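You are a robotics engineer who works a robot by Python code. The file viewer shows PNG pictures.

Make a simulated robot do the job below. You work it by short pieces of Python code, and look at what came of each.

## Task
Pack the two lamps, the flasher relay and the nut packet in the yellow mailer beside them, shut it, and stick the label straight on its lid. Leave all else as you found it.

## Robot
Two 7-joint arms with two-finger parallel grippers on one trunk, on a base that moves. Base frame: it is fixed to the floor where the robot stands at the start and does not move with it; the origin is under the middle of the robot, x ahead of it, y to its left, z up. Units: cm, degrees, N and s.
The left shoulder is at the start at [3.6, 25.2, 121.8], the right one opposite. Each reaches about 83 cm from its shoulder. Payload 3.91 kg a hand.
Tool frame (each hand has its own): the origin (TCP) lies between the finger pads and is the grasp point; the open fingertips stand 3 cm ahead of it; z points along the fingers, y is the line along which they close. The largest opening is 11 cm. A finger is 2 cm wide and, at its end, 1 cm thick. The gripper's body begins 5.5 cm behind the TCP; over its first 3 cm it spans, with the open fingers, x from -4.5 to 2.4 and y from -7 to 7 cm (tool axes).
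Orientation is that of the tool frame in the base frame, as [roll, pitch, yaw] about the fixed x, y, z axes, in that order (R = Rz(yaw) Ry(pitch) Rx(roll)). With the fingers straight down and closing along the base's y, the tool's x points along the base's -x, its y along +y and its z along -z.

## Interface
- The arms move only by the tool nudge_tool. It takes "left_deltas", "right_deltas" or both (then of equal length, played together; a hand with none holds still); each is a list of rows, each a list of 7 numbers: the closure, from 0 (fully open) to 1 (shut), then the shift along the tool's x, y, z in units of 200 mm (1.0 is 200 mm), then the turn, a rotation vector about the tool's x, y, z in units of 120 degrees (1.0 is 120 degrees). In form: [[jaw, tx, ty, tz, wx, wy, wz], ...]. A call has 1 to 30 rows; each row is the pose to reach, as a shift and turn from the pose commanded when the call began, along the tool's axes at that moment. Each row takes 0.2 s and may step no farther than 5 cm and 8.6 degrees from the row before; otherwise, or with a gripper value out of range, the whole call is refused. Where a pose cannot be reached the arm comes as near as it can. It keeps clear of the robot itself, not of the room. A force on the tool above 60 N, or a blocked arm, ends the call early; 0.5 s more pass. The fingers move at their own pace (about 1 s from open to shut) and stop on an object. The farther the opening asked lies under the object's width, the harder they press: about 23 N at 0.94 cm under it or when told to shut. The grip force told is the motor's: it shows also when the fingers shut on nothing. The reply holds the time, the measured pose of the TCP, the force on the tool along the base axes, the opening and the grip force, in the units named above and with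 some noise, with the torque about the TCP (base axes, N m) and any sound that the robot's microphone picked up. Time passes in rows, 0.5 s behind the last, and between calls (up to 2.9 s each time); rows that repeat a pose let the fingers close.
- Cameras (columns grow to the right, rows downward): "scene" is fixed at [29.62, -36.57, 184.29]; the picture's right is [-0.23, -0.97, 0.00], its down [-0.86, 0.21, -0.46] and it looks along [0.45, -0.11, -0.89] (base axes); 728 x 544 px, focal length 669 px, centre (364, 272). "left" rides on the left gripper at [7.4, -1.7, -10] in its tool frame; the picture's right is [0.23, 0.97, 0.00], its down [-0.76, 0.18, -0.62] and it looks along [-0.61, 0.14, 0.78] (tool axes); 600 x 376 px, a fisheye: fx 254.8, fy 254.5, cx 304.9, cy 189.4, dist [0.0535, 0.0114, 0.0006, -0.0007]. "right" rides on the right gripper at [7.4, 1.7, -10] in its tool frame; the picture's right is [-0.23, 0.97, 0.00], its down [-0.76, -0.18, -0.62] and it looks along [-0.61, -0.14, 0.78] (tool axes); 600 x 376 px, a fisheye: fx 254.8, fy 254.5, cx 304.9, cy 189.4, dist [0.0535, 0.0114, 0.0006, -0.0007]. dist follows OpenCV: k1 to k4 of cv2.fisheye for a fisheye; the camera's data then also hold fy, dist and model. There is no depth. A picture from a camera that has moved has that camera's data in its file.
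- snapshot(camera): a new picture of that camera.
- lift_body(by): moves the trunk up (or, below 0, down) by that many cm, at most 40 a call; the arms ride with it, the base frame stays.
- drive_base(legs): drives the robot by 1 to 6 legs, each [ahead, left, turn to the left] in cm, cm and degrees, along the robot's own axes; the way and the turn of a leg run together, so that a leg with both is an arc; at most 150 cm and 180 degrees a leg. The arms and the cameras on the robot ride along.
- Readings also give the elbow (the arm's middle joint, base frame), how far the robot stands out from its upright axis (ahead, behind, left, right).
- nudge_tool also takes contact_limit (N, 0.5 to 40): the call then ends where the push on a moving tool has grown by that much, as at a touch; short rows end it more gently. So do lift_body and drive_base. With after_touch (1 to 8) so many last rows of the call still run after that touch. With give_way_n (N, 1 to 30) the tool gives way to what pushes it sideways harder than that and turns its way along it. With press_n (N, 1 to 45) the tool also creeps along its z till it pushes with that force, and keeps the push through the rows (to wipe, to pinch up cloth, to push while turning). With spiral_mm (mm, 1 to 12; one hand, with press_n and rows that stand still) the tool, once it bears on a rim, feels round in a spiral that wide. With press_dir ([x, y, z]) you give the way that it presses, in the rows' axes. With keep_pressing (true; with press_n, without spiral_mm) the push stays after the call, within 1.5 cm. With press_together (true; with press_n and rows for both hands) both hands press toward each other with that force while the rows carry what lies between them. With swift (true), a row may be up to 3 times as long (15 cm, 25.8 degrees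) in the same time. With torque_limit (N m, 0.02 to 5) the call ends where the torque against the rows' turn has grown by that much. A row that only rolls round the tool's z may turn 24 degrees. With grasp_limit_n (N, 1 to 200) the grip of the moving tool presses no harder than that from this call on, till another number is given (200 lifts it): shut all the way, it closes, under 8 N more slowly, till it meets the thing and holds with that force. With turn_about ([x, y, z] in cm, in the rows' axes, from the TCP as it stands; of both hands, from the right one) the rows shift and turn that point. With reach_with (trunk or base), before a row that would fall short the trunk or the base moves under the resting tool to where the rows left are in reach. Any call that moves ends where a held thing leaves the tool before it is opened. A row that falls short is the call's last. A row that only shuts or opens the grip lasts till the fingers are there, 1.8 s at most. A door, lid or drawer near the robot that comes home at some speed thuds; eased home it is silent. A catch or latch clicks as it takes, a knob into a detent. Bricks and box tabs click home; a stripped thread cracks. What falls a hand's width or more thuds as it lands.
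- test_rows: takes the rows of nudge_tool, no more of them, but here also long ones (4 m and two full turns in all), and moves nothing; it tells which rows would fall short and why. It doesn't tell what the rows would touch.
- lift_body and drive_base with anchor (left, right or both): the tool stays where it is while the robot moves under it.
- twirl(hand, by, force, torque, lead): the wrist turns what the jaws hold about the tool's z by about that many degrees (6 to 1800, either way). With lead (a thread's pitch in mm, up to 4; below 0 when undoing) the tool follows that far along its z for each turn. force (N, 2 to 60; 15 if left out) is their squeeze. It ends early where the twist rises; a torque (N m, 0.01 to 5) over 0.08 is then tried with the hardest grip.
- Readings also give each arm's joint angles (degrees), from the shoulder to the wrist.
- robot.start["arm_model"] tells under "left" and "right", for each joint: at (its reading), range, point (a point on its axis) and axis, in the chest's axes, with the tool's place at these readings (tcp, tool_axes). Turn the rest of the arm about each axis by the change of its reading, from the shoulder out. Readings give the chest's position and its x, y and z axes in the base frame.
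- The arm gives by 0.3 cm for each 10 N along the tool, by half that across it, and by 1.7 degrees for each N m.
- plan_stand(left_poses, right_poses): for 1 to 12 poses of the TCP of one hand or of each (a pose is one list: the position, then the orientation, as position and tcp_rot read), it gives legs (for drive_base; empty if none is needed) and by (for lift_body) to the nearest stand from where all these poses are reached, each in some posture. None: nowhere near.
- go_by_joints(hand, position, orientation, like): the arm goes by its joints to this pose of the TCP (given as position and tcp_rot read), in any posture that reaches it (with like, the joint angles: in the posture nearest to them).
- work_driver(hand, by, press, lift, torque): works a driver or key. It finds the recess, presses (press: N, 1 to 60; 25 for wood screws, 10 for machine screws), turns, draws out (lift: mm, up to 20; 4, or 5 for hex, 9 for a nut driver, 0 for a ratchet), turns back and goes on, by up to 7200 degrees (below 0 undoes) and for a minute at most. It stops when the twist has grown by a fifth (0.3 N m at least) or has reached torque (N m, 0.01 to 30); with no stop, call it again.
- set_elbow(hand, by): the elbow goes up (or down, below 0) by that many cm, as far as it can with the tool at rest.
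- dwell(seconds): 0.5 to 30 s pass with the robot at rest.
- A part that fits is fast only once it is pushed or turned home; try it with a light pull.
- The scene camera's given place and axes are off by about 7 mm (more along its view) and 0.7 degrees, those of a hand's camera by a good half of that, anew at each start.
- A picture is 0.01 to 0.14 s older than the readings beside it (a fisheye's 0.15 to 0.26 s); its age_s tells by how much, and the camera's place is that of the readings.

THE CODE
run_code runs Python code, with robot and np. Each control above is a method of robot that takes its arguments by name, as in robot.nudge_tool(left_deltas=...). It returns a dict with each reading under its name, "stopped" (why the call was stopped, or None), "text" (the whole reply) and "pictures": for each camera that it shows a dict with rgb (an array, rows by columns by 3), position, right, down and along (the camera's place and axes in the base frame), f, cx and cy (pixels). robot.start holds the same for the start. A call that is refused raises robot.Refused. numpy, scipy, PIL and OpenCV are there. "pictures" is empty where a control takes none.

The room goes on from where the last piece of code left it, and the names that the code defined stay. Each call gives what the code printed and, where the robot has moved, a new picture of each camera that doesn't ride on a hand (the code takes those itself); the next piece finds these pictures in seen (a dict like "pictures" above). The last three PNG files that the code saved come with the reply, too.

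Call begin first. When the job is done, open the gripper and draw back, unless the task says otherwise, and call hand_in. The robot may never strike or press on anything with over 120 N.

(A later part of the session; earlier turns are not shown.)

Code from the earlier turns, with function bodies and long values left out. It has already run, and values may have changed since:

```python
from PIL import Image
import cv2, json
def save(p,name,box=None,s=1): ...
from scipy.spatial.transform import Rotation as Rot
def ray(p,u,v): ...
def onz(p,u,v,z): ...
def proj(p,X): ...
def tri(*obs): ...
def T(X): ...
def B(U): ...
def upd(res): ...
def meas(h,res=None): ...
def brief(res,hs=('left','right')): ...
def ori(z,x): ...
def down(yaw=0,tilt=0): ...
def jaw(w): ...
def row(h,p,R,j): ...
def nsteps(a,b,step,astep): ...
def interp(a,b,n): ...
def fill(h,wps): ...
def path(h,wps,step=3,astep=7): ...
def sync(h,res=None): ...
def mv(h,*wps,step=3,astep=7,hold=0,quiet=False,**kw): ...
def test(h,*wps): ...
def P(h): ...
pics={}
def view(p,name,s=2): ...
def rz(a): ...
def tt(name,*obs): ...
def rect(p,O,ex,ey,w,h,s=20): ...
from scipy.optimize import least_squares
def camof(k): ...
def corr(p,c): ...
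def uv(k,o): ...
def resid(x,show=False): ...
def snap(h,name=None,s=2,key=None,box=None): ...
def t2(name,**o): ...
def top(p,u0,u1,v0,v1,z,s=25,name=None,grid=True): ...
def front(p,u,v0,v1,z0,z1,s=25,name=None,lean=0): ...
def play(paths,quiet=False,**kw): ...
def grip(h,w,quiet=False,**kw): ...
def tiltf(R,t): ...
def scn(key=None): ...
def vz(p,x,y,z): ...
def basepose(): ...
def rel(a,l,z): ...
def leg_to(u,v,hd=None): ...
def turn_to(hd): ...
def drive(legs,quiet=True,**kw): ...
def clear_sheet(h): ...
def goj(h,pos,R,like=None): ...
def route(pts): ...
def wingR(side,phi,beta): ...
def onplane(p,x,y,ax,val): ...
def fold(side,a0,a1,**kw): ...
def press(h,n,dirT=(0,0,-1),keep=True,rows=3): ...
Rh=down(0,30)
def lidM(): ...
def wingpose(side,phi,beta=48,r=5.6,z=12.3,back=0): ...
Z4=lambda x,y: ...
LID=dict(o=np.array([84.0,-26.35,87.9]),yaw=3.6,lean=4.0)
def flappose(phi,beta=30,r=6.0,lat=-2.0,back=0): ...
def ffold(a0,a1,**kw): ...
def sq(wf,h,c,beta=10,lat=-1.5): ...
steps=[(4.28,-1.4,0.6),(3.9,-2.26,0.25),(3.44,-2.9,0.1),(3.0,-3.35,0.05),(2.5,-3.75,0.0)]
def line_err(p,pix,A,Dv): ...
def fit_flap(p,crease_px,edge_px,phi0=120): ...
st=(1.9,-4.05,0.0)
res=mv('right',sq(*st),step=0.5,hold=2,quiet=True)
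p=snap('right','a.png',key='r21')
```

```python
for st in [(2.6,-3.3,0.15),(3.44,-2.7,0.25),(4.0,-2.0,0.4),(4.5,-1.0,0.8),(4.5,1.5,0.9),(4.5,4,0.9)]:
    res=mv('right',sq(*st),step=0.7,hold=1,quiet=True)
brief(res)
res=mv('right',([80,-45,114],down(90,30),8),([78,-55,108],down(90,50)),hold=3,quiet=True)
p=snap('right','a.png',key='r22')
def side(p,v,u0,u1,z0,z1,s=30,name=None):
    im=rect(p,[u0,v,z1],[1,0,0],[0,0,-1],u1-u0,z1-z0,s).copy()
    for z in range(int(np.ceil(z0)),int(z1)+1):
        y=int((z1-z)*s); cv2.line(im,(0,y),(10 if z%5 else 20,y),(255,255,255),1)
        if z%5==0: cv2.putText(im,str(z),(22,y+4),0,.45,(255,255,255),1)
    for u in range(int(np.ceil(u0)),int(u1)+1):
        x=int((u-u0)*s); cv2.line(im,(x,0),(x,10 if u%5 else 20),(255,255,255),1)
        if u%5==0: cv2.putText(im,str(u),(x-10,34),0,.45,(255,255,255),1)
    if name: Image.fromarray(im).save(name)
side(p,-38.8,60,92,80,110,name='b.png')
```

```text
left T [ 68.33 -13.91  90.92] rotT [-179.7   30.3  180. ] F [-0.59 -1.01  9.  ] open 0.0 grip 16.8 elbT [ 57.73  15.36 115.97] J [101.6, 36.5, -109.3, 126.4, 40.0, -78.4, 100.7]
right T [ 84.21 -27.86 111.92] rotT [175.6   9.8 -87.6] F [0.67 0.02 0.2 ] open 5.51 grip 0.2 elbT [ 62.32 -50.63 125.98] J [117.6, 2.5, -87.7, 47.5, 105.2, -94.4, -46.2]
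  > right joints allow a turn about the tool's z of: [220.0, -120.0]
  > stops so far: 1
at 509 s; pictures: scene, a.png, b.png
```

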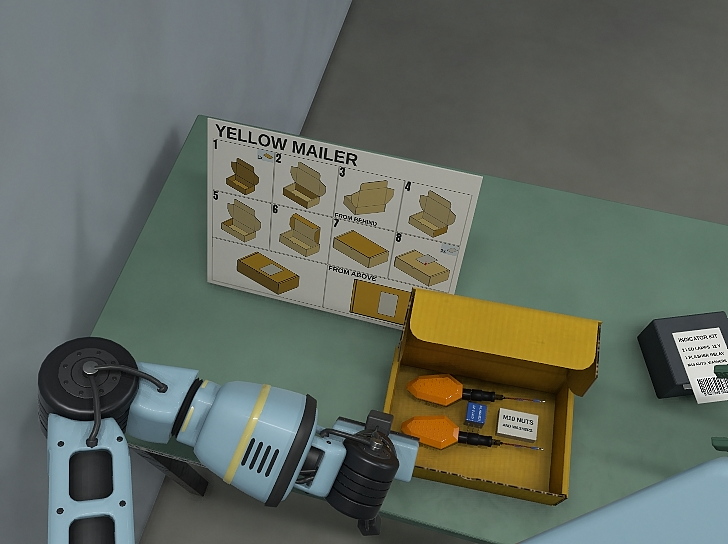

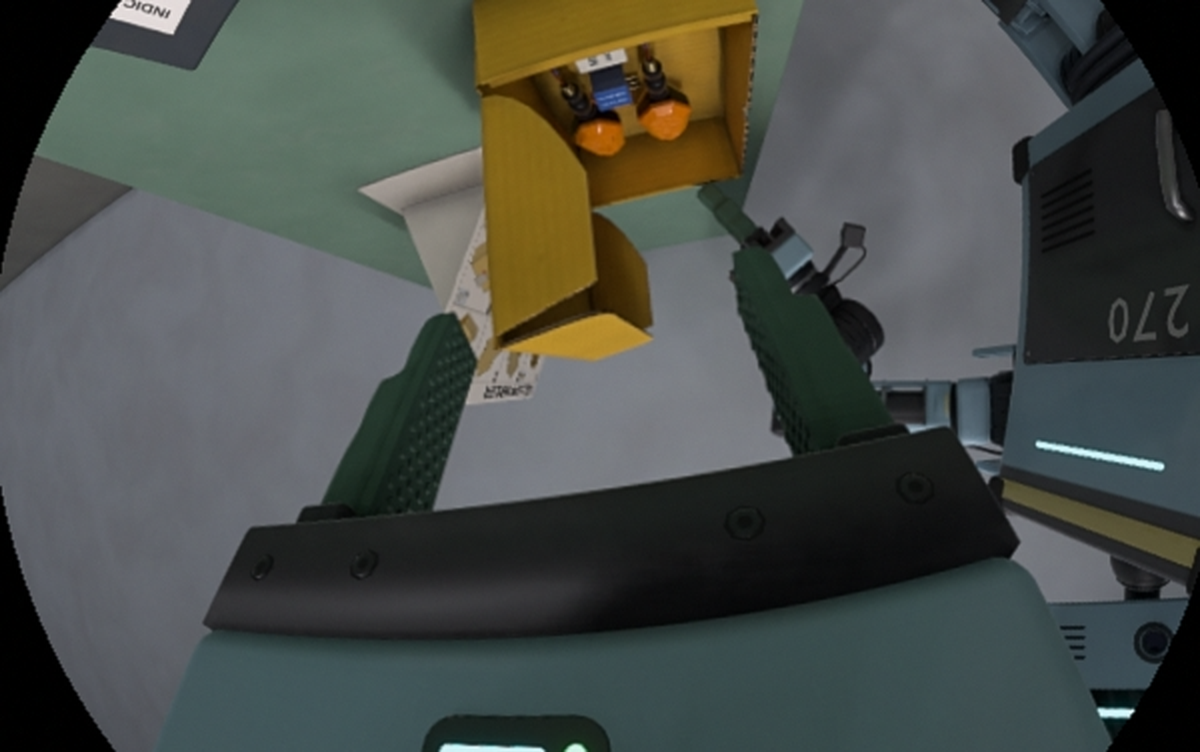

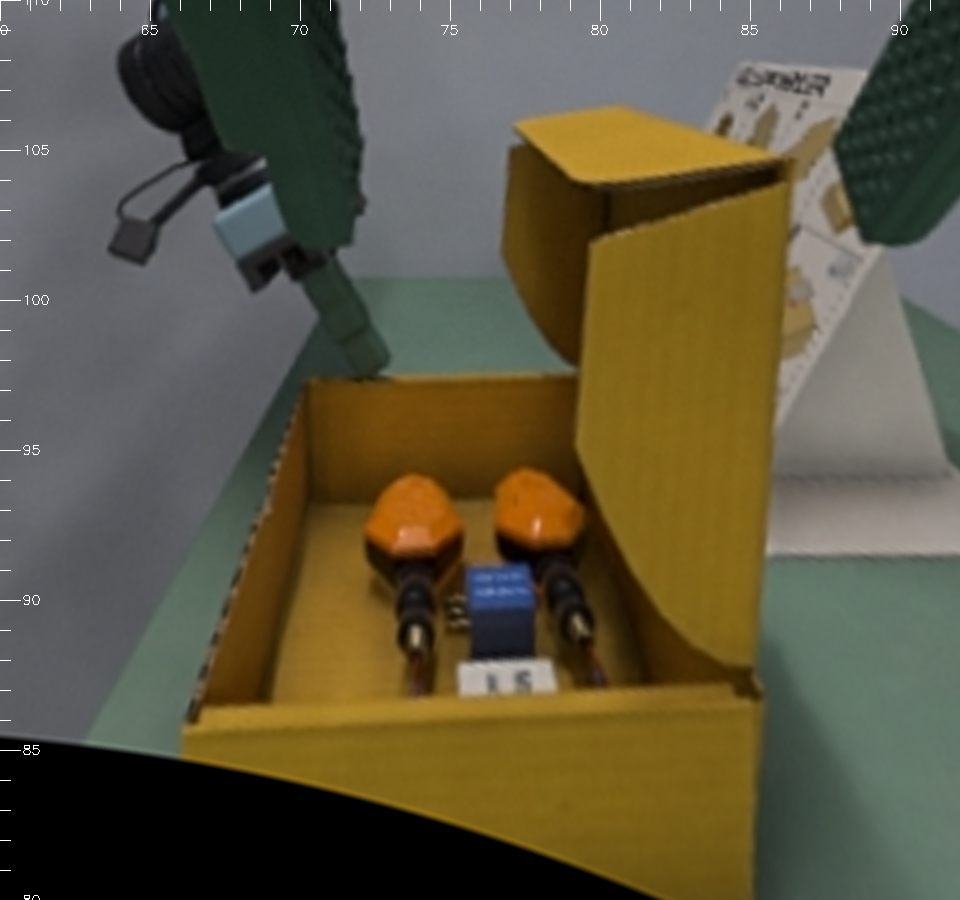

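```python
HB=np.array([83.7,-26.4,87.9]); BY=3.6
def boxM(): return Rot.from_euler('z',BY,degrees=True).as_matrix()
def lidpush(al,rho=15.0,off=0,beta=6,lat=-1.0):
    a=np.radians(al);b=np.radians(beta);M=boxM();ez=np.array([0,0,1.]);el=np.array([0,-1.,0])
    R=ori(M@(-(np.cos(b)*ez+np.sin(b)*el)),M@(np.cos(b)*el-np.sin(b)*ez))
    c=rho*np.array([-np.cos(a),0,np.sin(a)])+(0.15+off)*np.array([np.sin(a),0,np.cos(a)])
    return HB+M@(c+[0.9,lat,3.0]),R
a0=lidpush(95,off=1.2)
test('right',([80,-45,114],down(90,25)),(a0[0]+[0,0,5],a0[1]),a0,*[lidpush(a) for a in (90,60,30,0)])
res=mv('right',([80,-45,114],down(90,25),0),(a0[0]+[0,0,5],a0[1]),hold=1,quiet=True)
if not res['bad']: res=mv('right',a0,step=1,contact_limit=4)
def close(a0,a1,da=2.5,**kw):
    n=int(np.ceil(abs(a1-a0)/da))
    ck={k:kw.pop(k) for k in list(kw) if k=='contact_limit'}
    res=mv('right',*[lidpush(a,**kw) for a in np.linspace(a0,a1,n+1)[1:]],hold=2,quiet=True,**ck)
    print(a1,'F',T(res['right_contact_force']),'pos',T(meas('right')[0]),'leftF',T(res['left_contact_force']),[l for l in res['text'].split('\n') if not l.startswith(('t:','left','right','trunk','robot','stands','chest','stops'))])
    return res
if not res['bad']:
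    res=close(97,80,contact_limit=8)
    if not res['bad']: res=close(80,64,contact_limit=8)
p=snap('left',key='l33'); view(p,'a.png'); save(scn(),'b.png',(360,260,660,520),4)
```

```text
every row is in reach
right T [ 87.38 -26.9  105.67] rotT [-179.8    6.   -86.2] F [-0.18  0.13  1.2 ] open 0.0 grip 0.0 elbT [ 62.39 -46.79 122.72] J [112.4, -4.2, -89.6, 36.6, 97.0, -89.5, -52.8]
  > right joints allow a turn about the tool's z of: [220.0, -120.0]
  > stops so far: 1
80 F [ 0.86 -1.58 -0.3 ] pos [ 82.23 -27.66 105.68] leftF [ 0.14 -0.04  6.9 ] []
64 F [ 0.42 -0.57  1.1 ] pos [ 78.4  -27.66 104.65] leftF [-0.02 -0.58  6.6 ] []
at 520 s; pictures: scene, a.png, b.png
```

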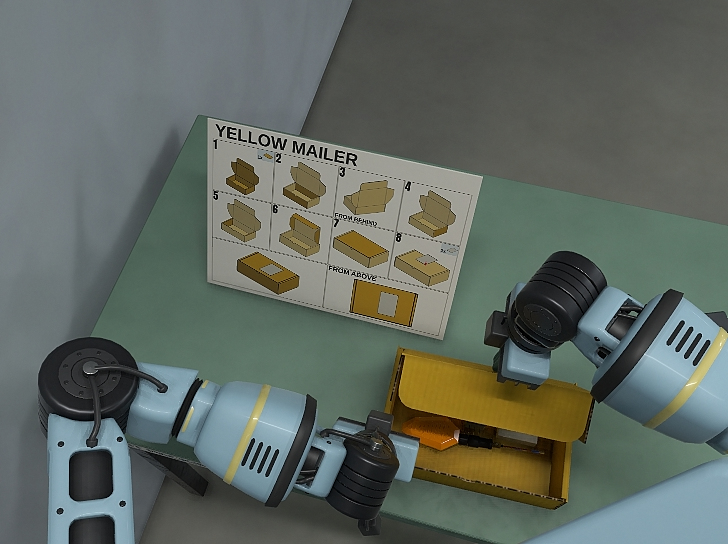

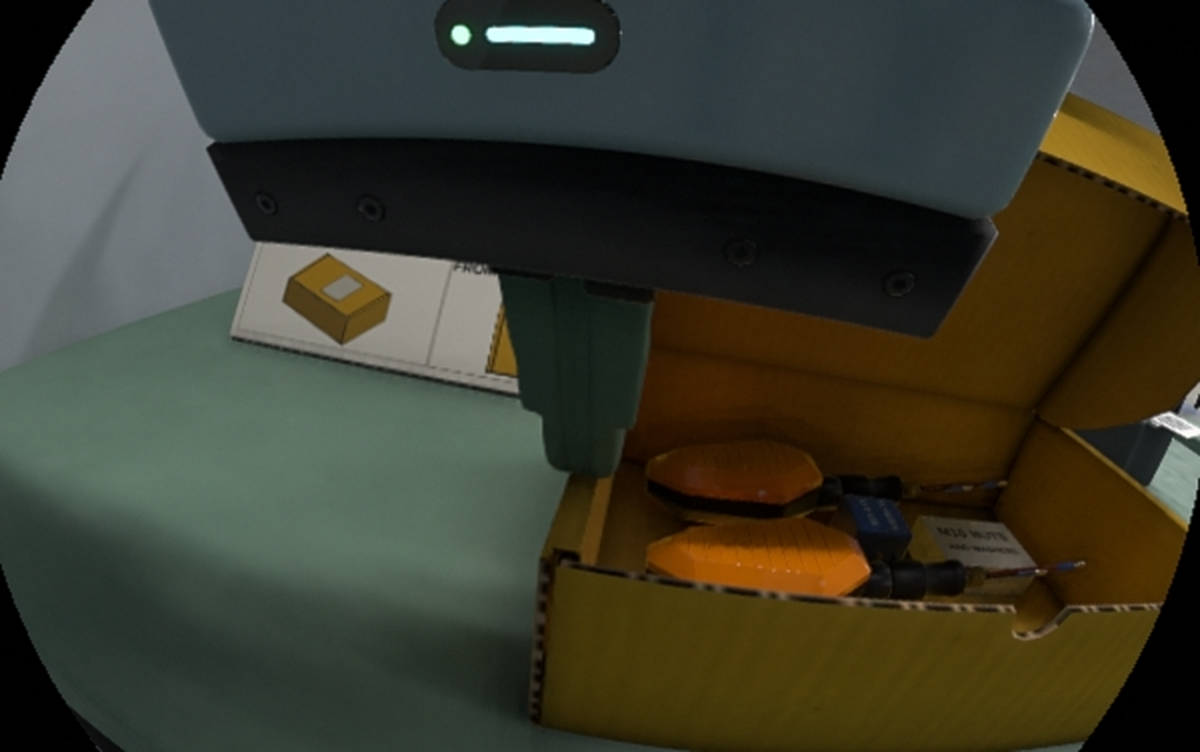

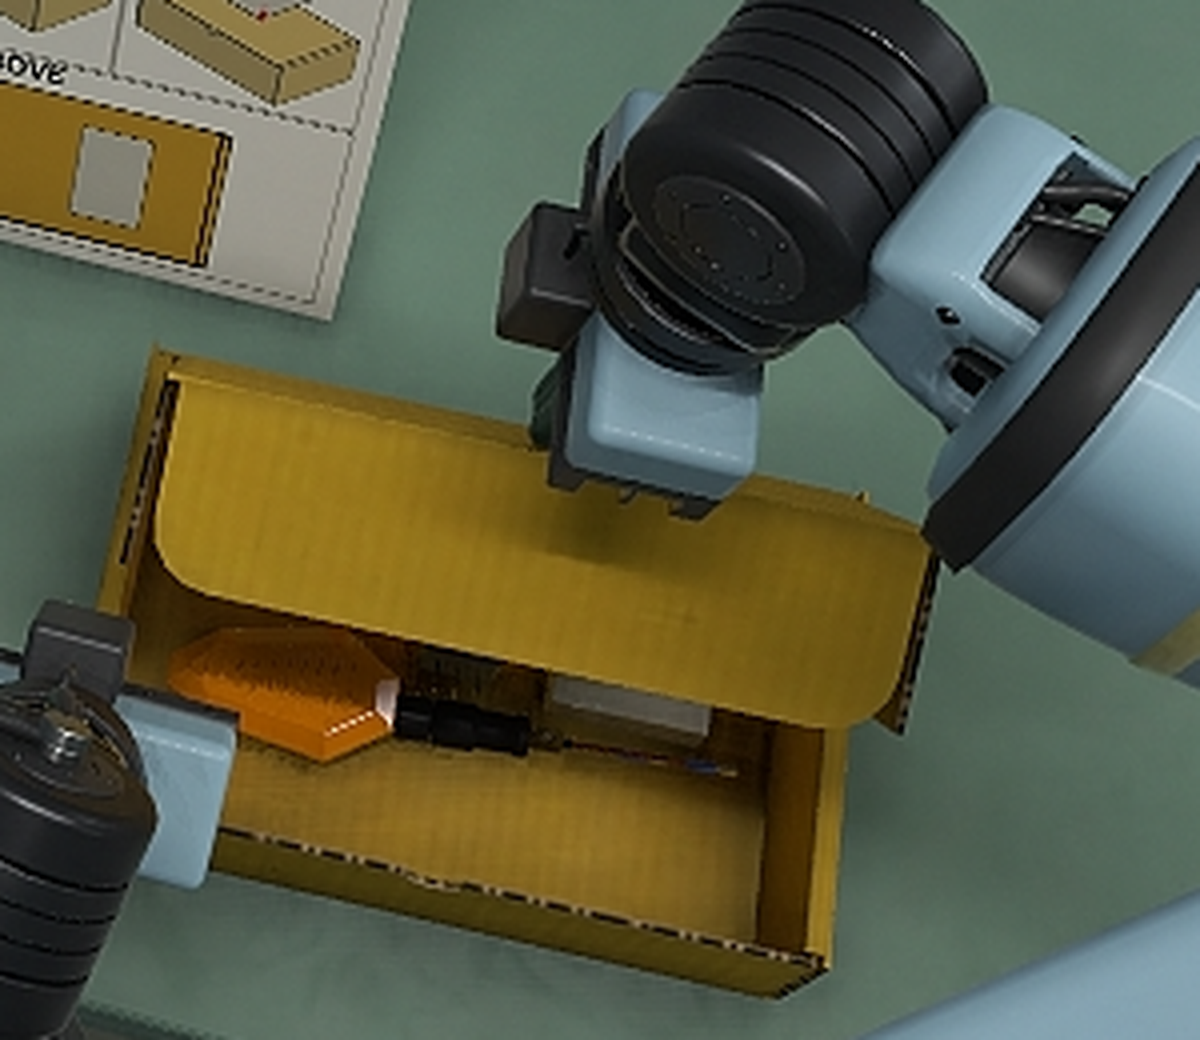

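```python
res=mv('left',([66,-12.5,94.5],Rh),([62,-9,97],down(-45,35),9),step=1.5,hold=2)
p=snap('left',key='l34'); view(p,'a.png')
top(scn('s8'),60,90,-48,-6,87.9,s=28,name='c.png');
```

```text
left T [62.1  -8.84 96.78] rotT [-179.9   35.2  135.1] F [-0.05  0.09 -0.7 ] open 9.0 grip 0.1 elbT [ 45.85  27.19 121.02] J [114.8, 65.3, -117.4, 143.0, 48.0, -47.7, 47.2]
  > left joints allow a turn about the tool's z of: [240.0, -130.0]
  > stops so far: 1
at 523 s; pictures: scene, a.png, c.png
```

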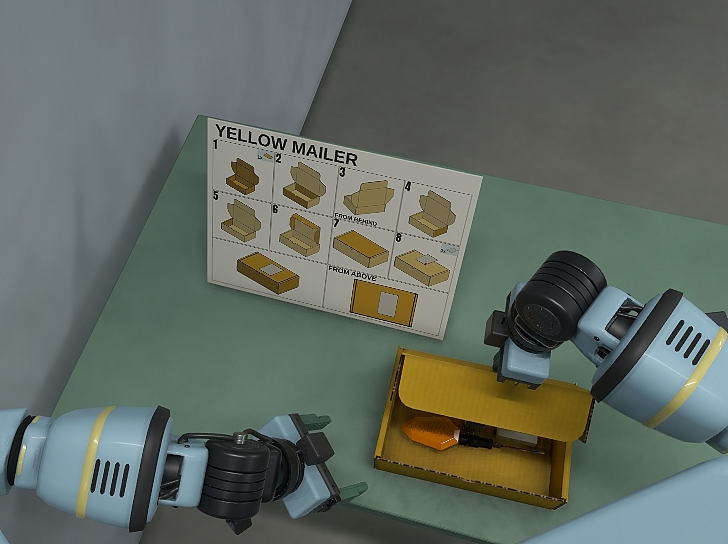

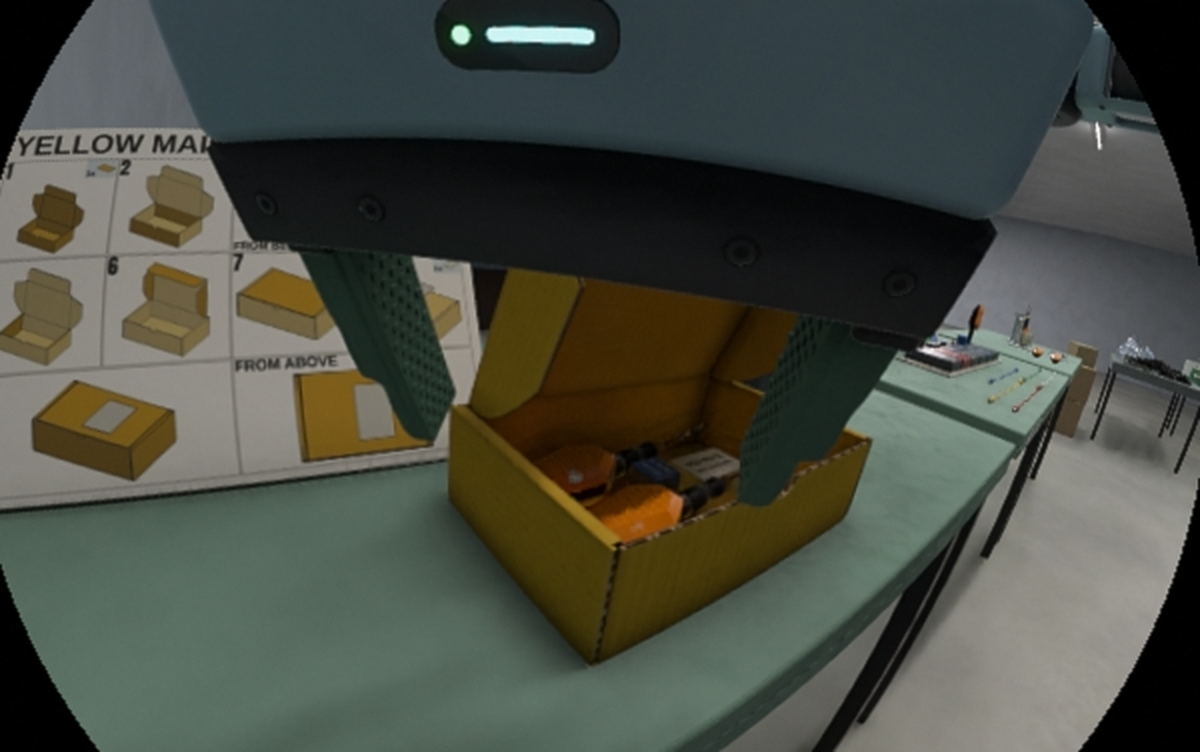

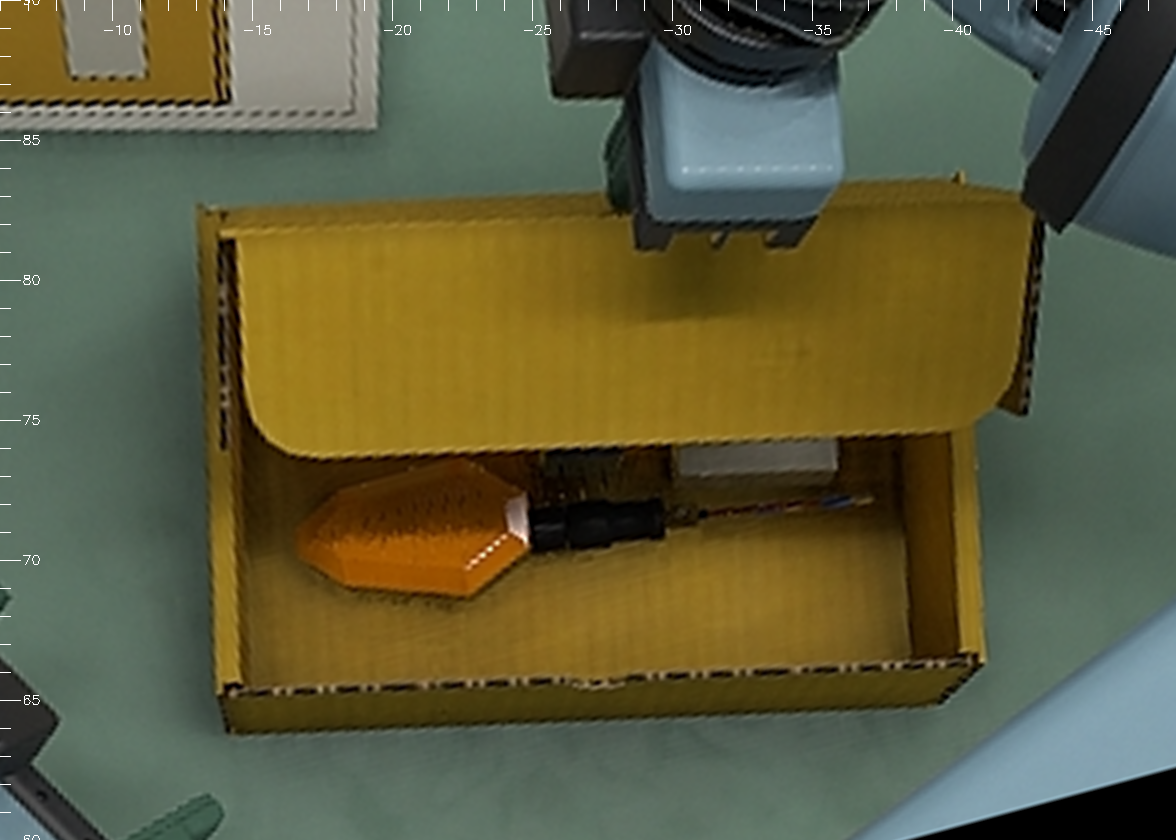

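```python
HB=np.array([83.0,-26.6,87.9]); BY=2.4
print(lidpush(68.5,rho=14.8)[0])
res=close(68.5,50,rho=14.8,contact_limit=6)
p=snap('left',key='l35'); view(p,'a.png')
if not res['bad']: res=close(50,32,rho=14.8,contact_limit=6)
p=snap('left',key='l36'); view(p,'b.png')
save(scn(),'c.png',(360,300,620,530),4)
```

```text
[ 78.66 -27.78 104.73]
50 F [2.71 0.45 0.1 ] pos [ 74.44 -27.96 102.1 ] leftF [-1.02 -0.22 -0.5 ] []
32 F [ 1.52 -1.11  1.6 ] pos [ 71.39 -28.18  98.96] leftF [-0.36  0.03  0.4 ] []
at 527 s; pictures: scene, a.png, b.png, c.png
```

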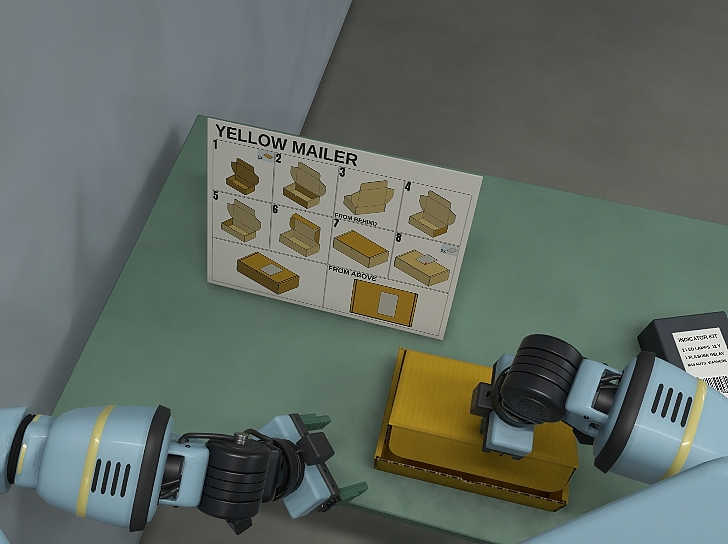

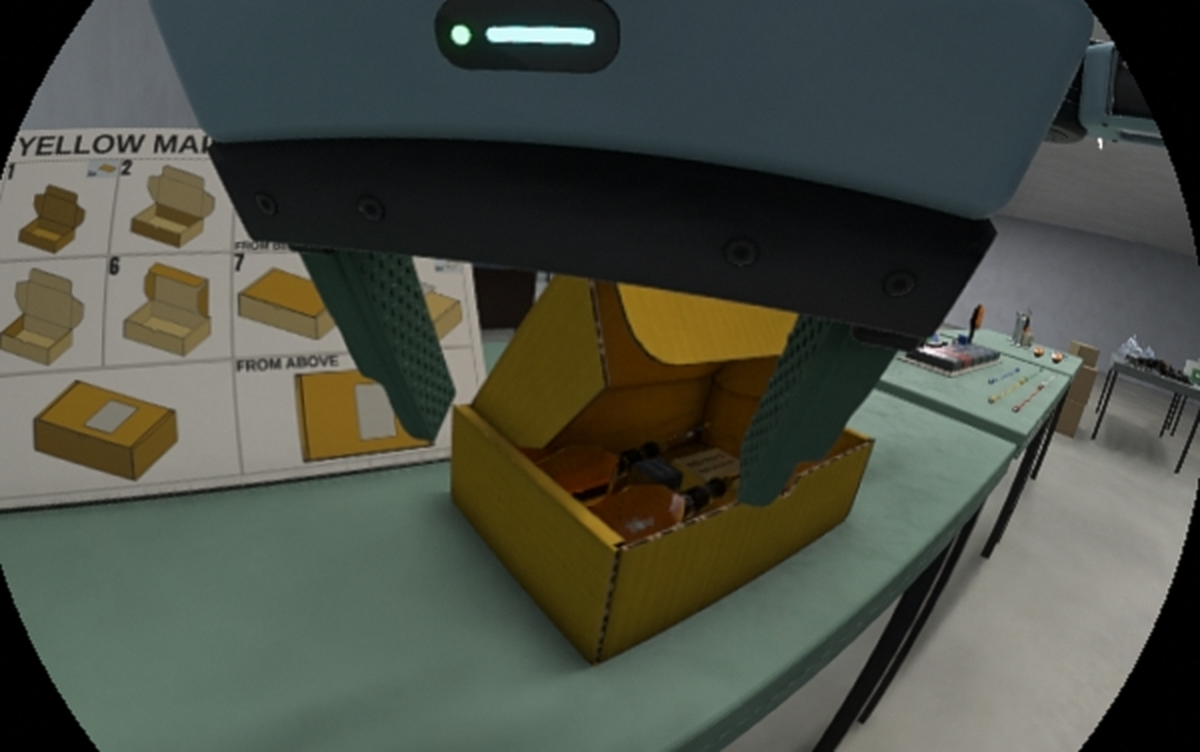

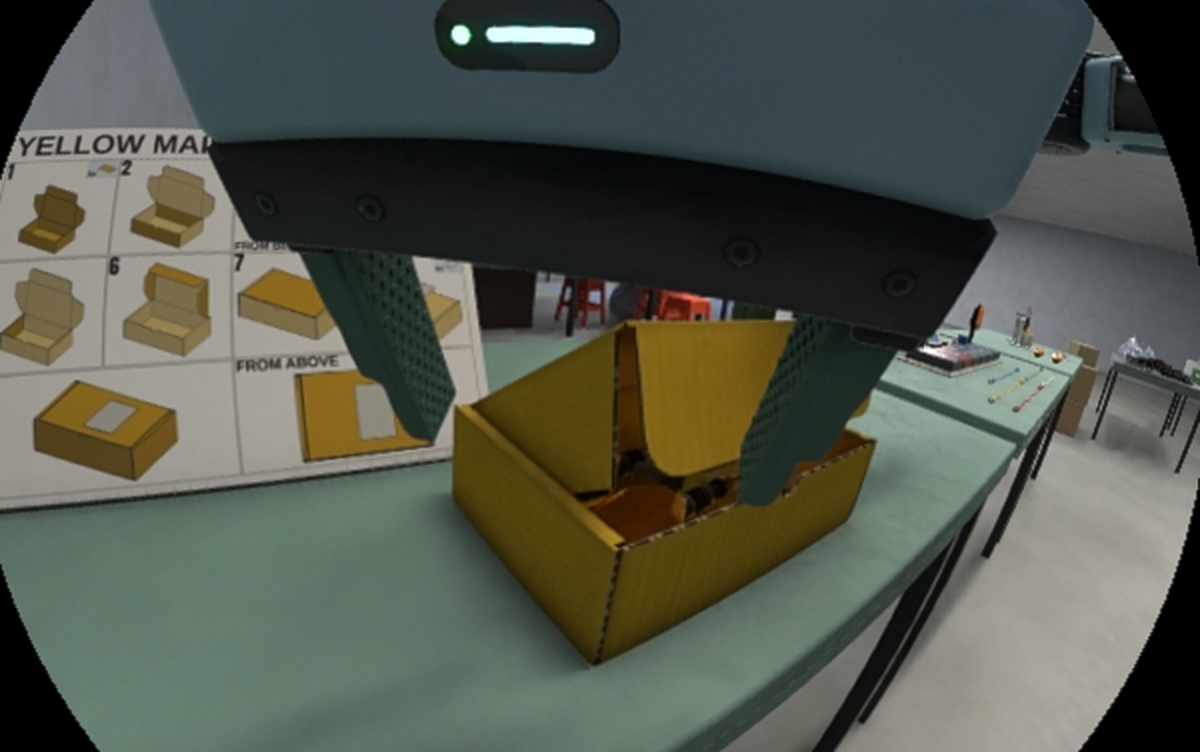

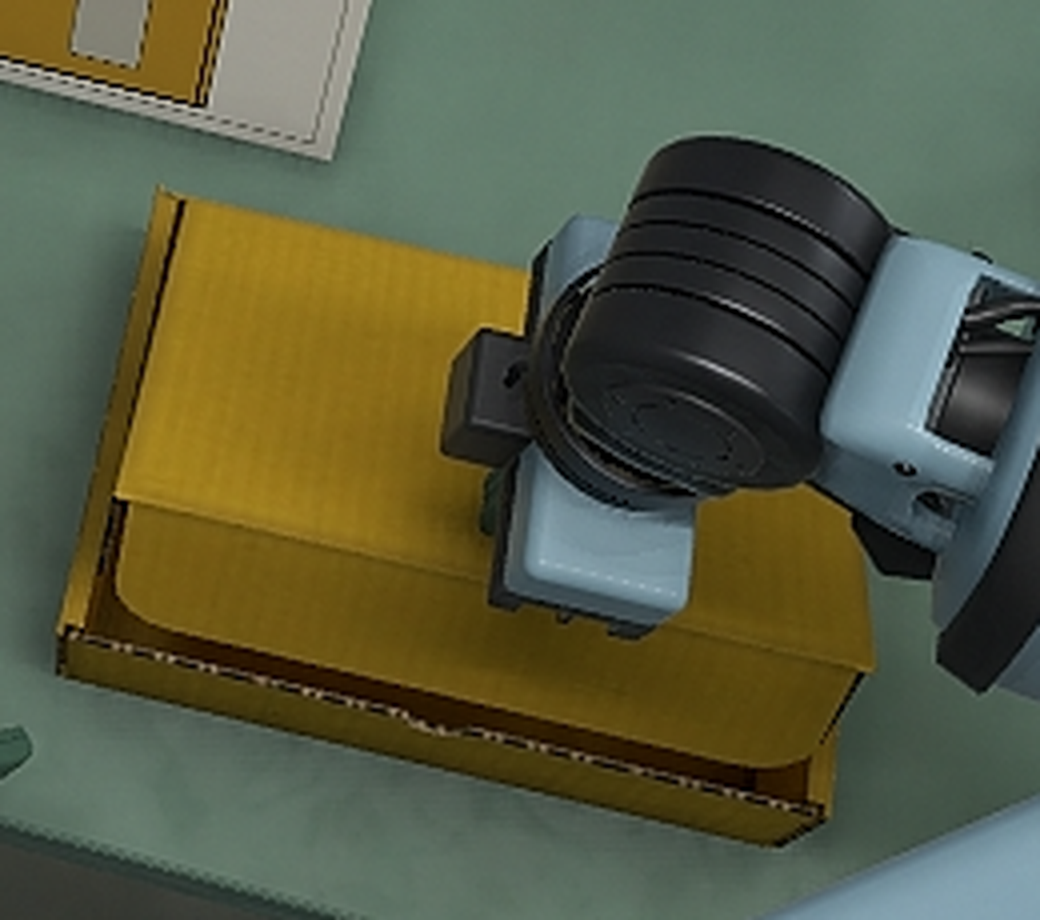

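```python
res=close(32,24.5,da=1.5,rho=14.8,contact_limit=3)
p=snap('left',key='l37'); im=Image.fromarray(p['rgb']).rotate(180).crop((210,150,460,340)).resize((1250,950),Image.LANCZOS); im.save('a.png')
save(scn(),'c.png',(360,400,600,530),5)
snap('right','b.png')
```

```text
24.5 F [2.33 1.16 1.8 ] pos [ 70.58 -27.85  97.03] leftF [-0.66 -0.25  0.  ] []
at 529 s; pictures: scene, a.png, c.png, b.png
```

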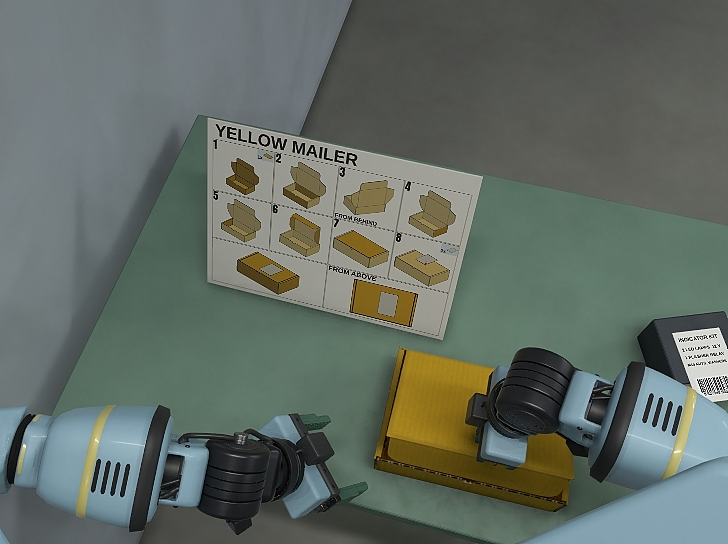

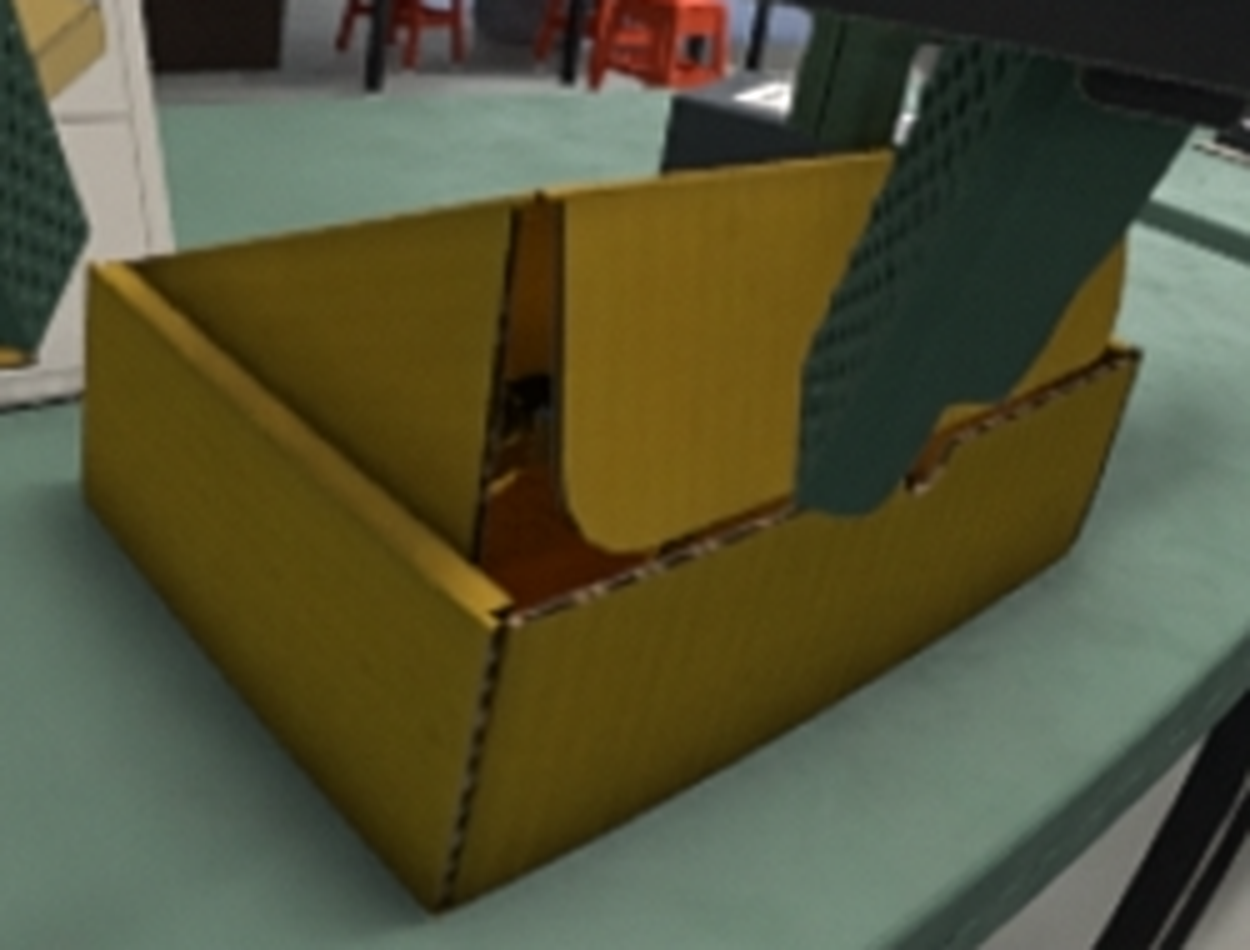

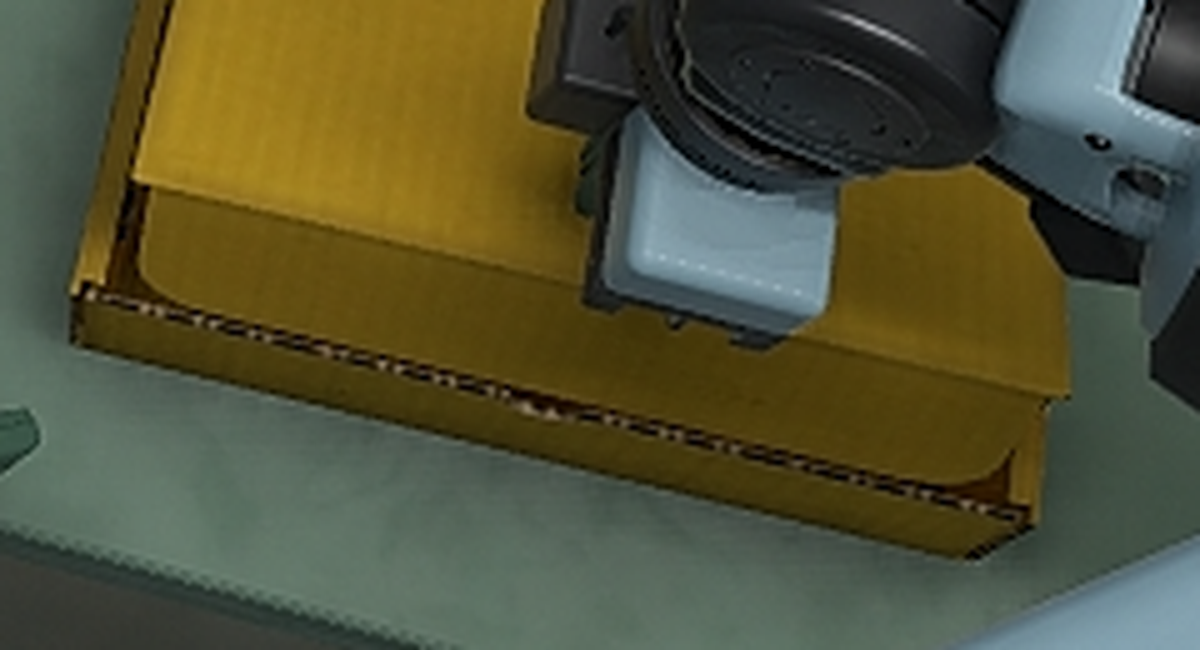

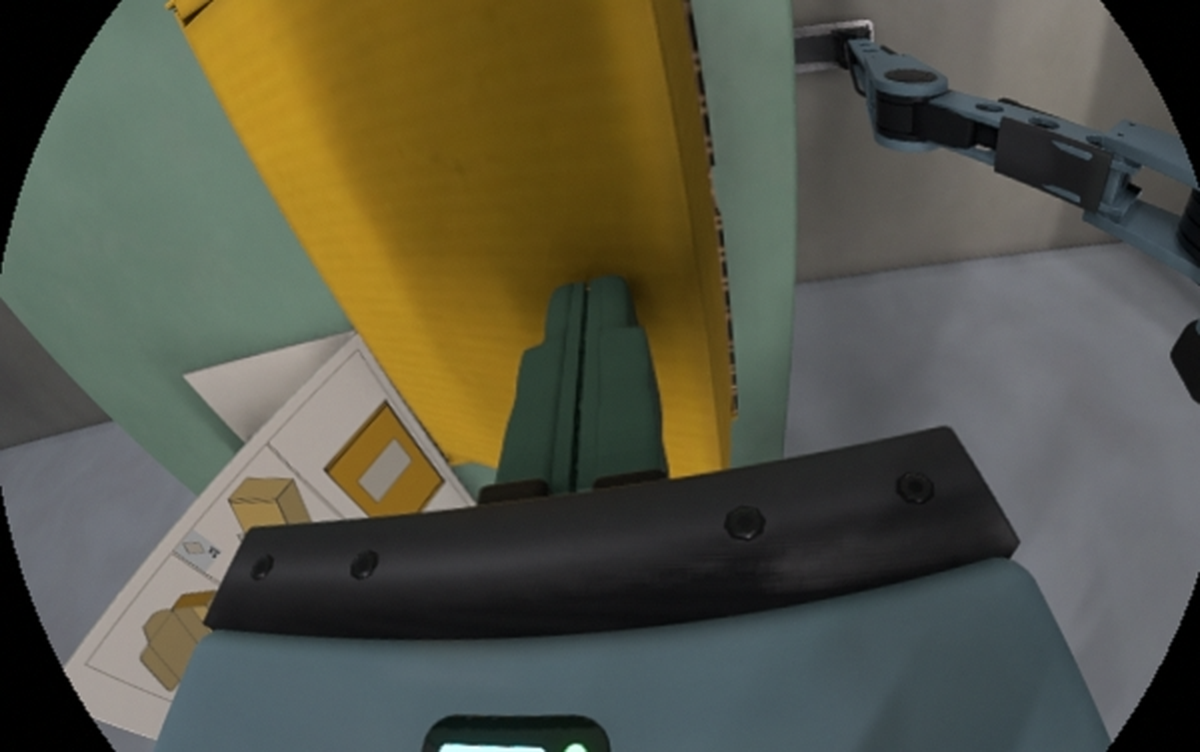

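```python
res=mv('right',(P('right')+[-0.2,0,-1.6],),step=0.3,hold=2,contact_limit=3)
p=snap('left',key='l38'); im=Image.fromarray(p['rgb']).rotate(180).crop((210,150,460,340)).resize((1250,950),Image.LANCZOS); im.save('a.png')
save(scn(),'c.png',(360,400,600,530),5)
```

```text
right T [ 70.26 -28.09  95.46] rotT [179.7   6.  -88. ] F [ 0.14 -0.04  2.7 ] open 0.0 grip 0.1 elbT [ 61.87 -59.48 118.94] J [106.6, 17.5, -98.4, 97.0, 88.6, -75.5, -12.5]
  > right joints allow a turn about the tool's z of: [180.0, -160.0]
  > stops so far: 1
at 531 s; pictures: scene, a.png, c.png
```

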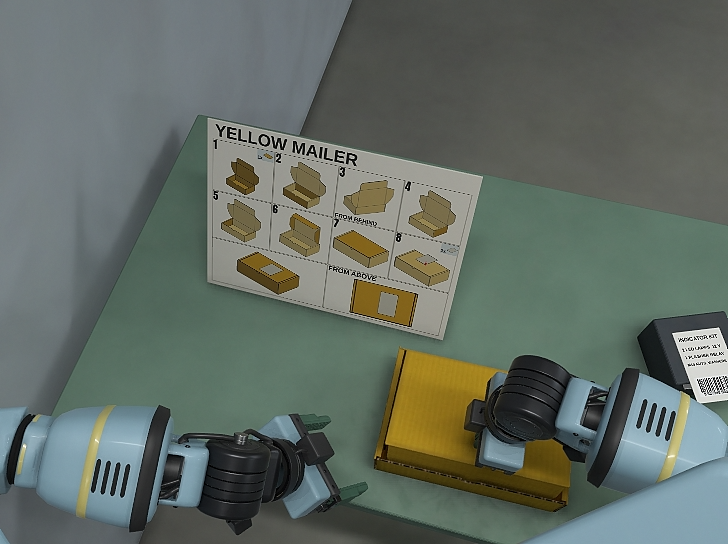

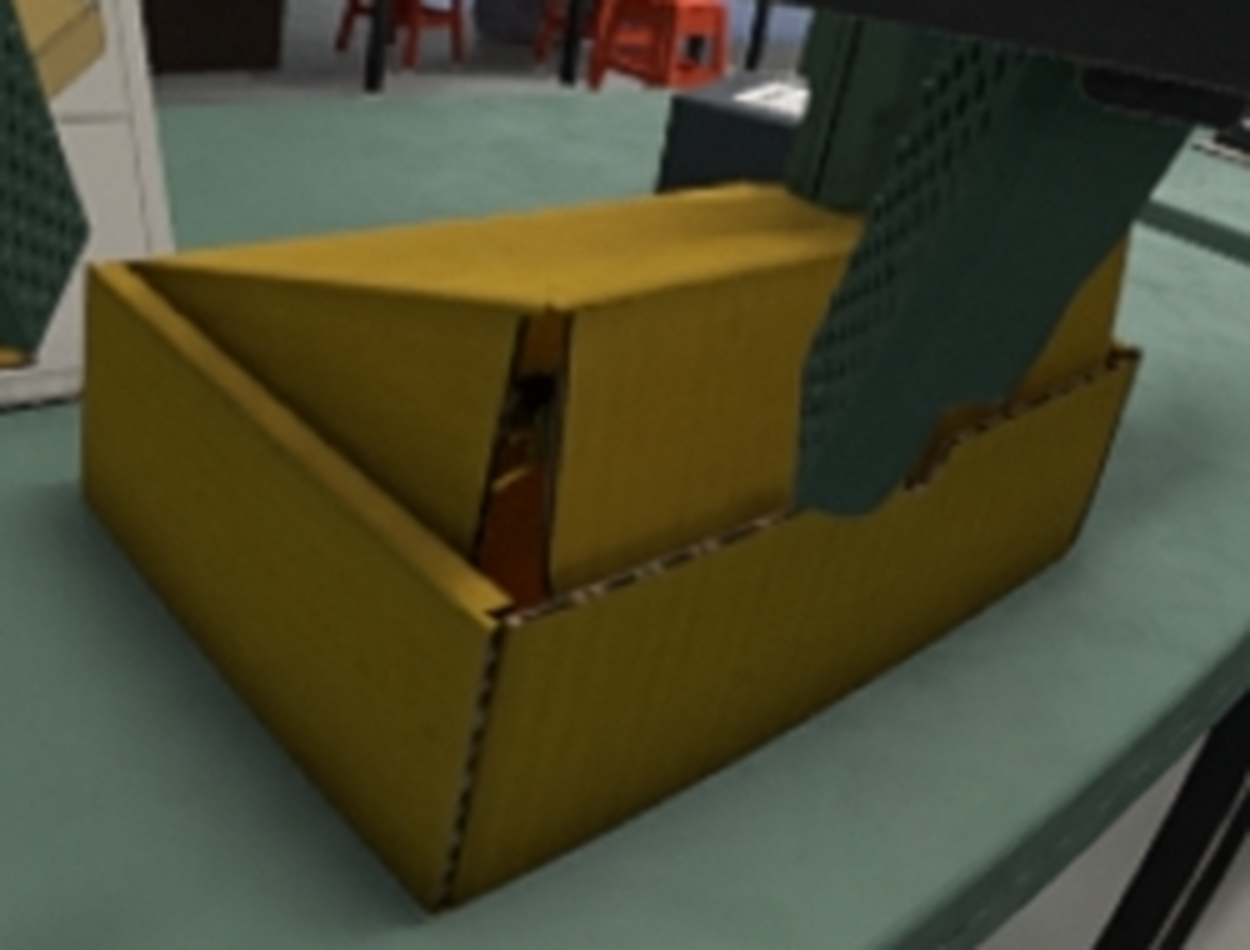

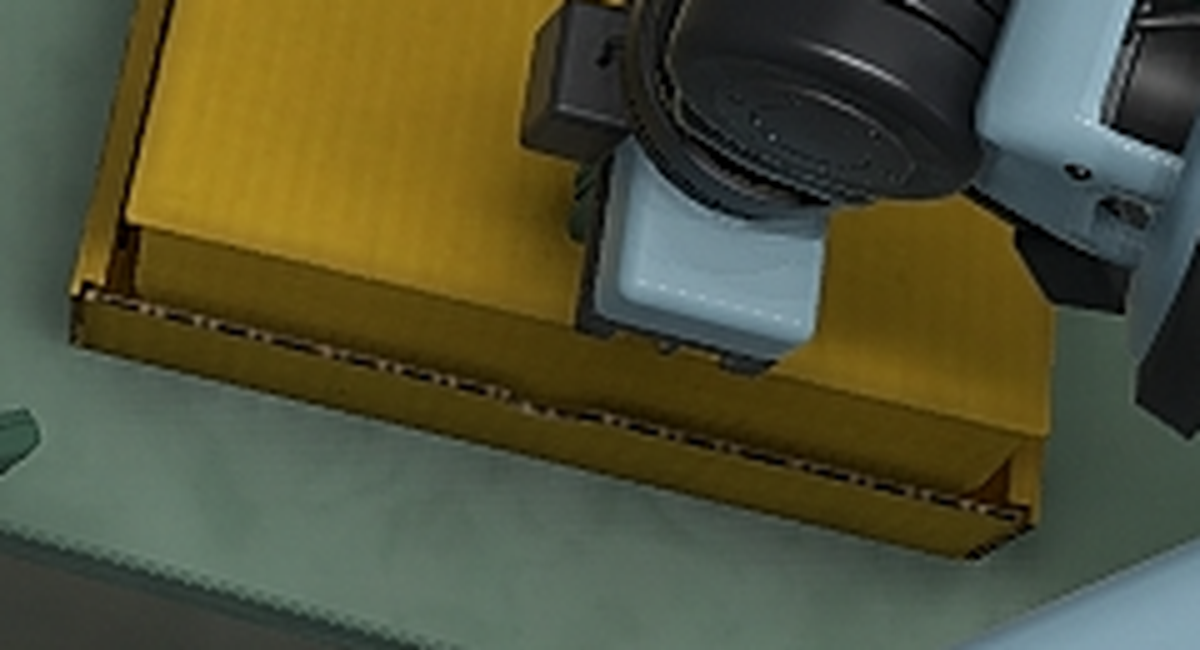

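```python
def zoomL(name,key=None):
    p=snap('left',key=key); Image.fromarray(p['rgb']).rotate(180).crop((210,150,460,340)).resize((1250,950),Image.LANCZOS).save(name)
res=mv('right',([69.75,-28.1,93.5],),([69.55,-28.1,92.0],),step=0.4,hold=2,contact_limit=6)
if not res['bad']:
    res=mv('right',([69.5,-28.1,91.1],),step=0.25,hold=2,contact_limit=6)
zoomL('a.png'); save(scn(),'c.png',(360,400,600,530),5)
```

```text
right T [ 69.44 -28.02  91.74] rotT [179.7   6.  -88. ] F [0.62 0.11 2.1 ] open 0.0 grip 0.0 elbT [ 62.09 -59.18 117.22] J [104.0, 17.2, -101.3, 97.2, 85.3, -72.2, -11.3]
  > right joints allow a turn about the tool's z of: [180.0, -160.0]
  > stops so far: 1
right T [ 69.66 -28.05  91.14] rotT [179.7   6.  -88. ] F [-1.04  0.23  0.6 ] open 0.0 grip 0.5 elbT [ 61.86 -59.28 117.2 ] J [103.4, 17.0, -101.5, 96.8, 84.8, -71.8, -11.4]
  > right joints allow a turn about the tool's z of: [180.0, -160.0]
  > stops so far: 1
at 535 s; pictures: scene, a.png, c.png
```

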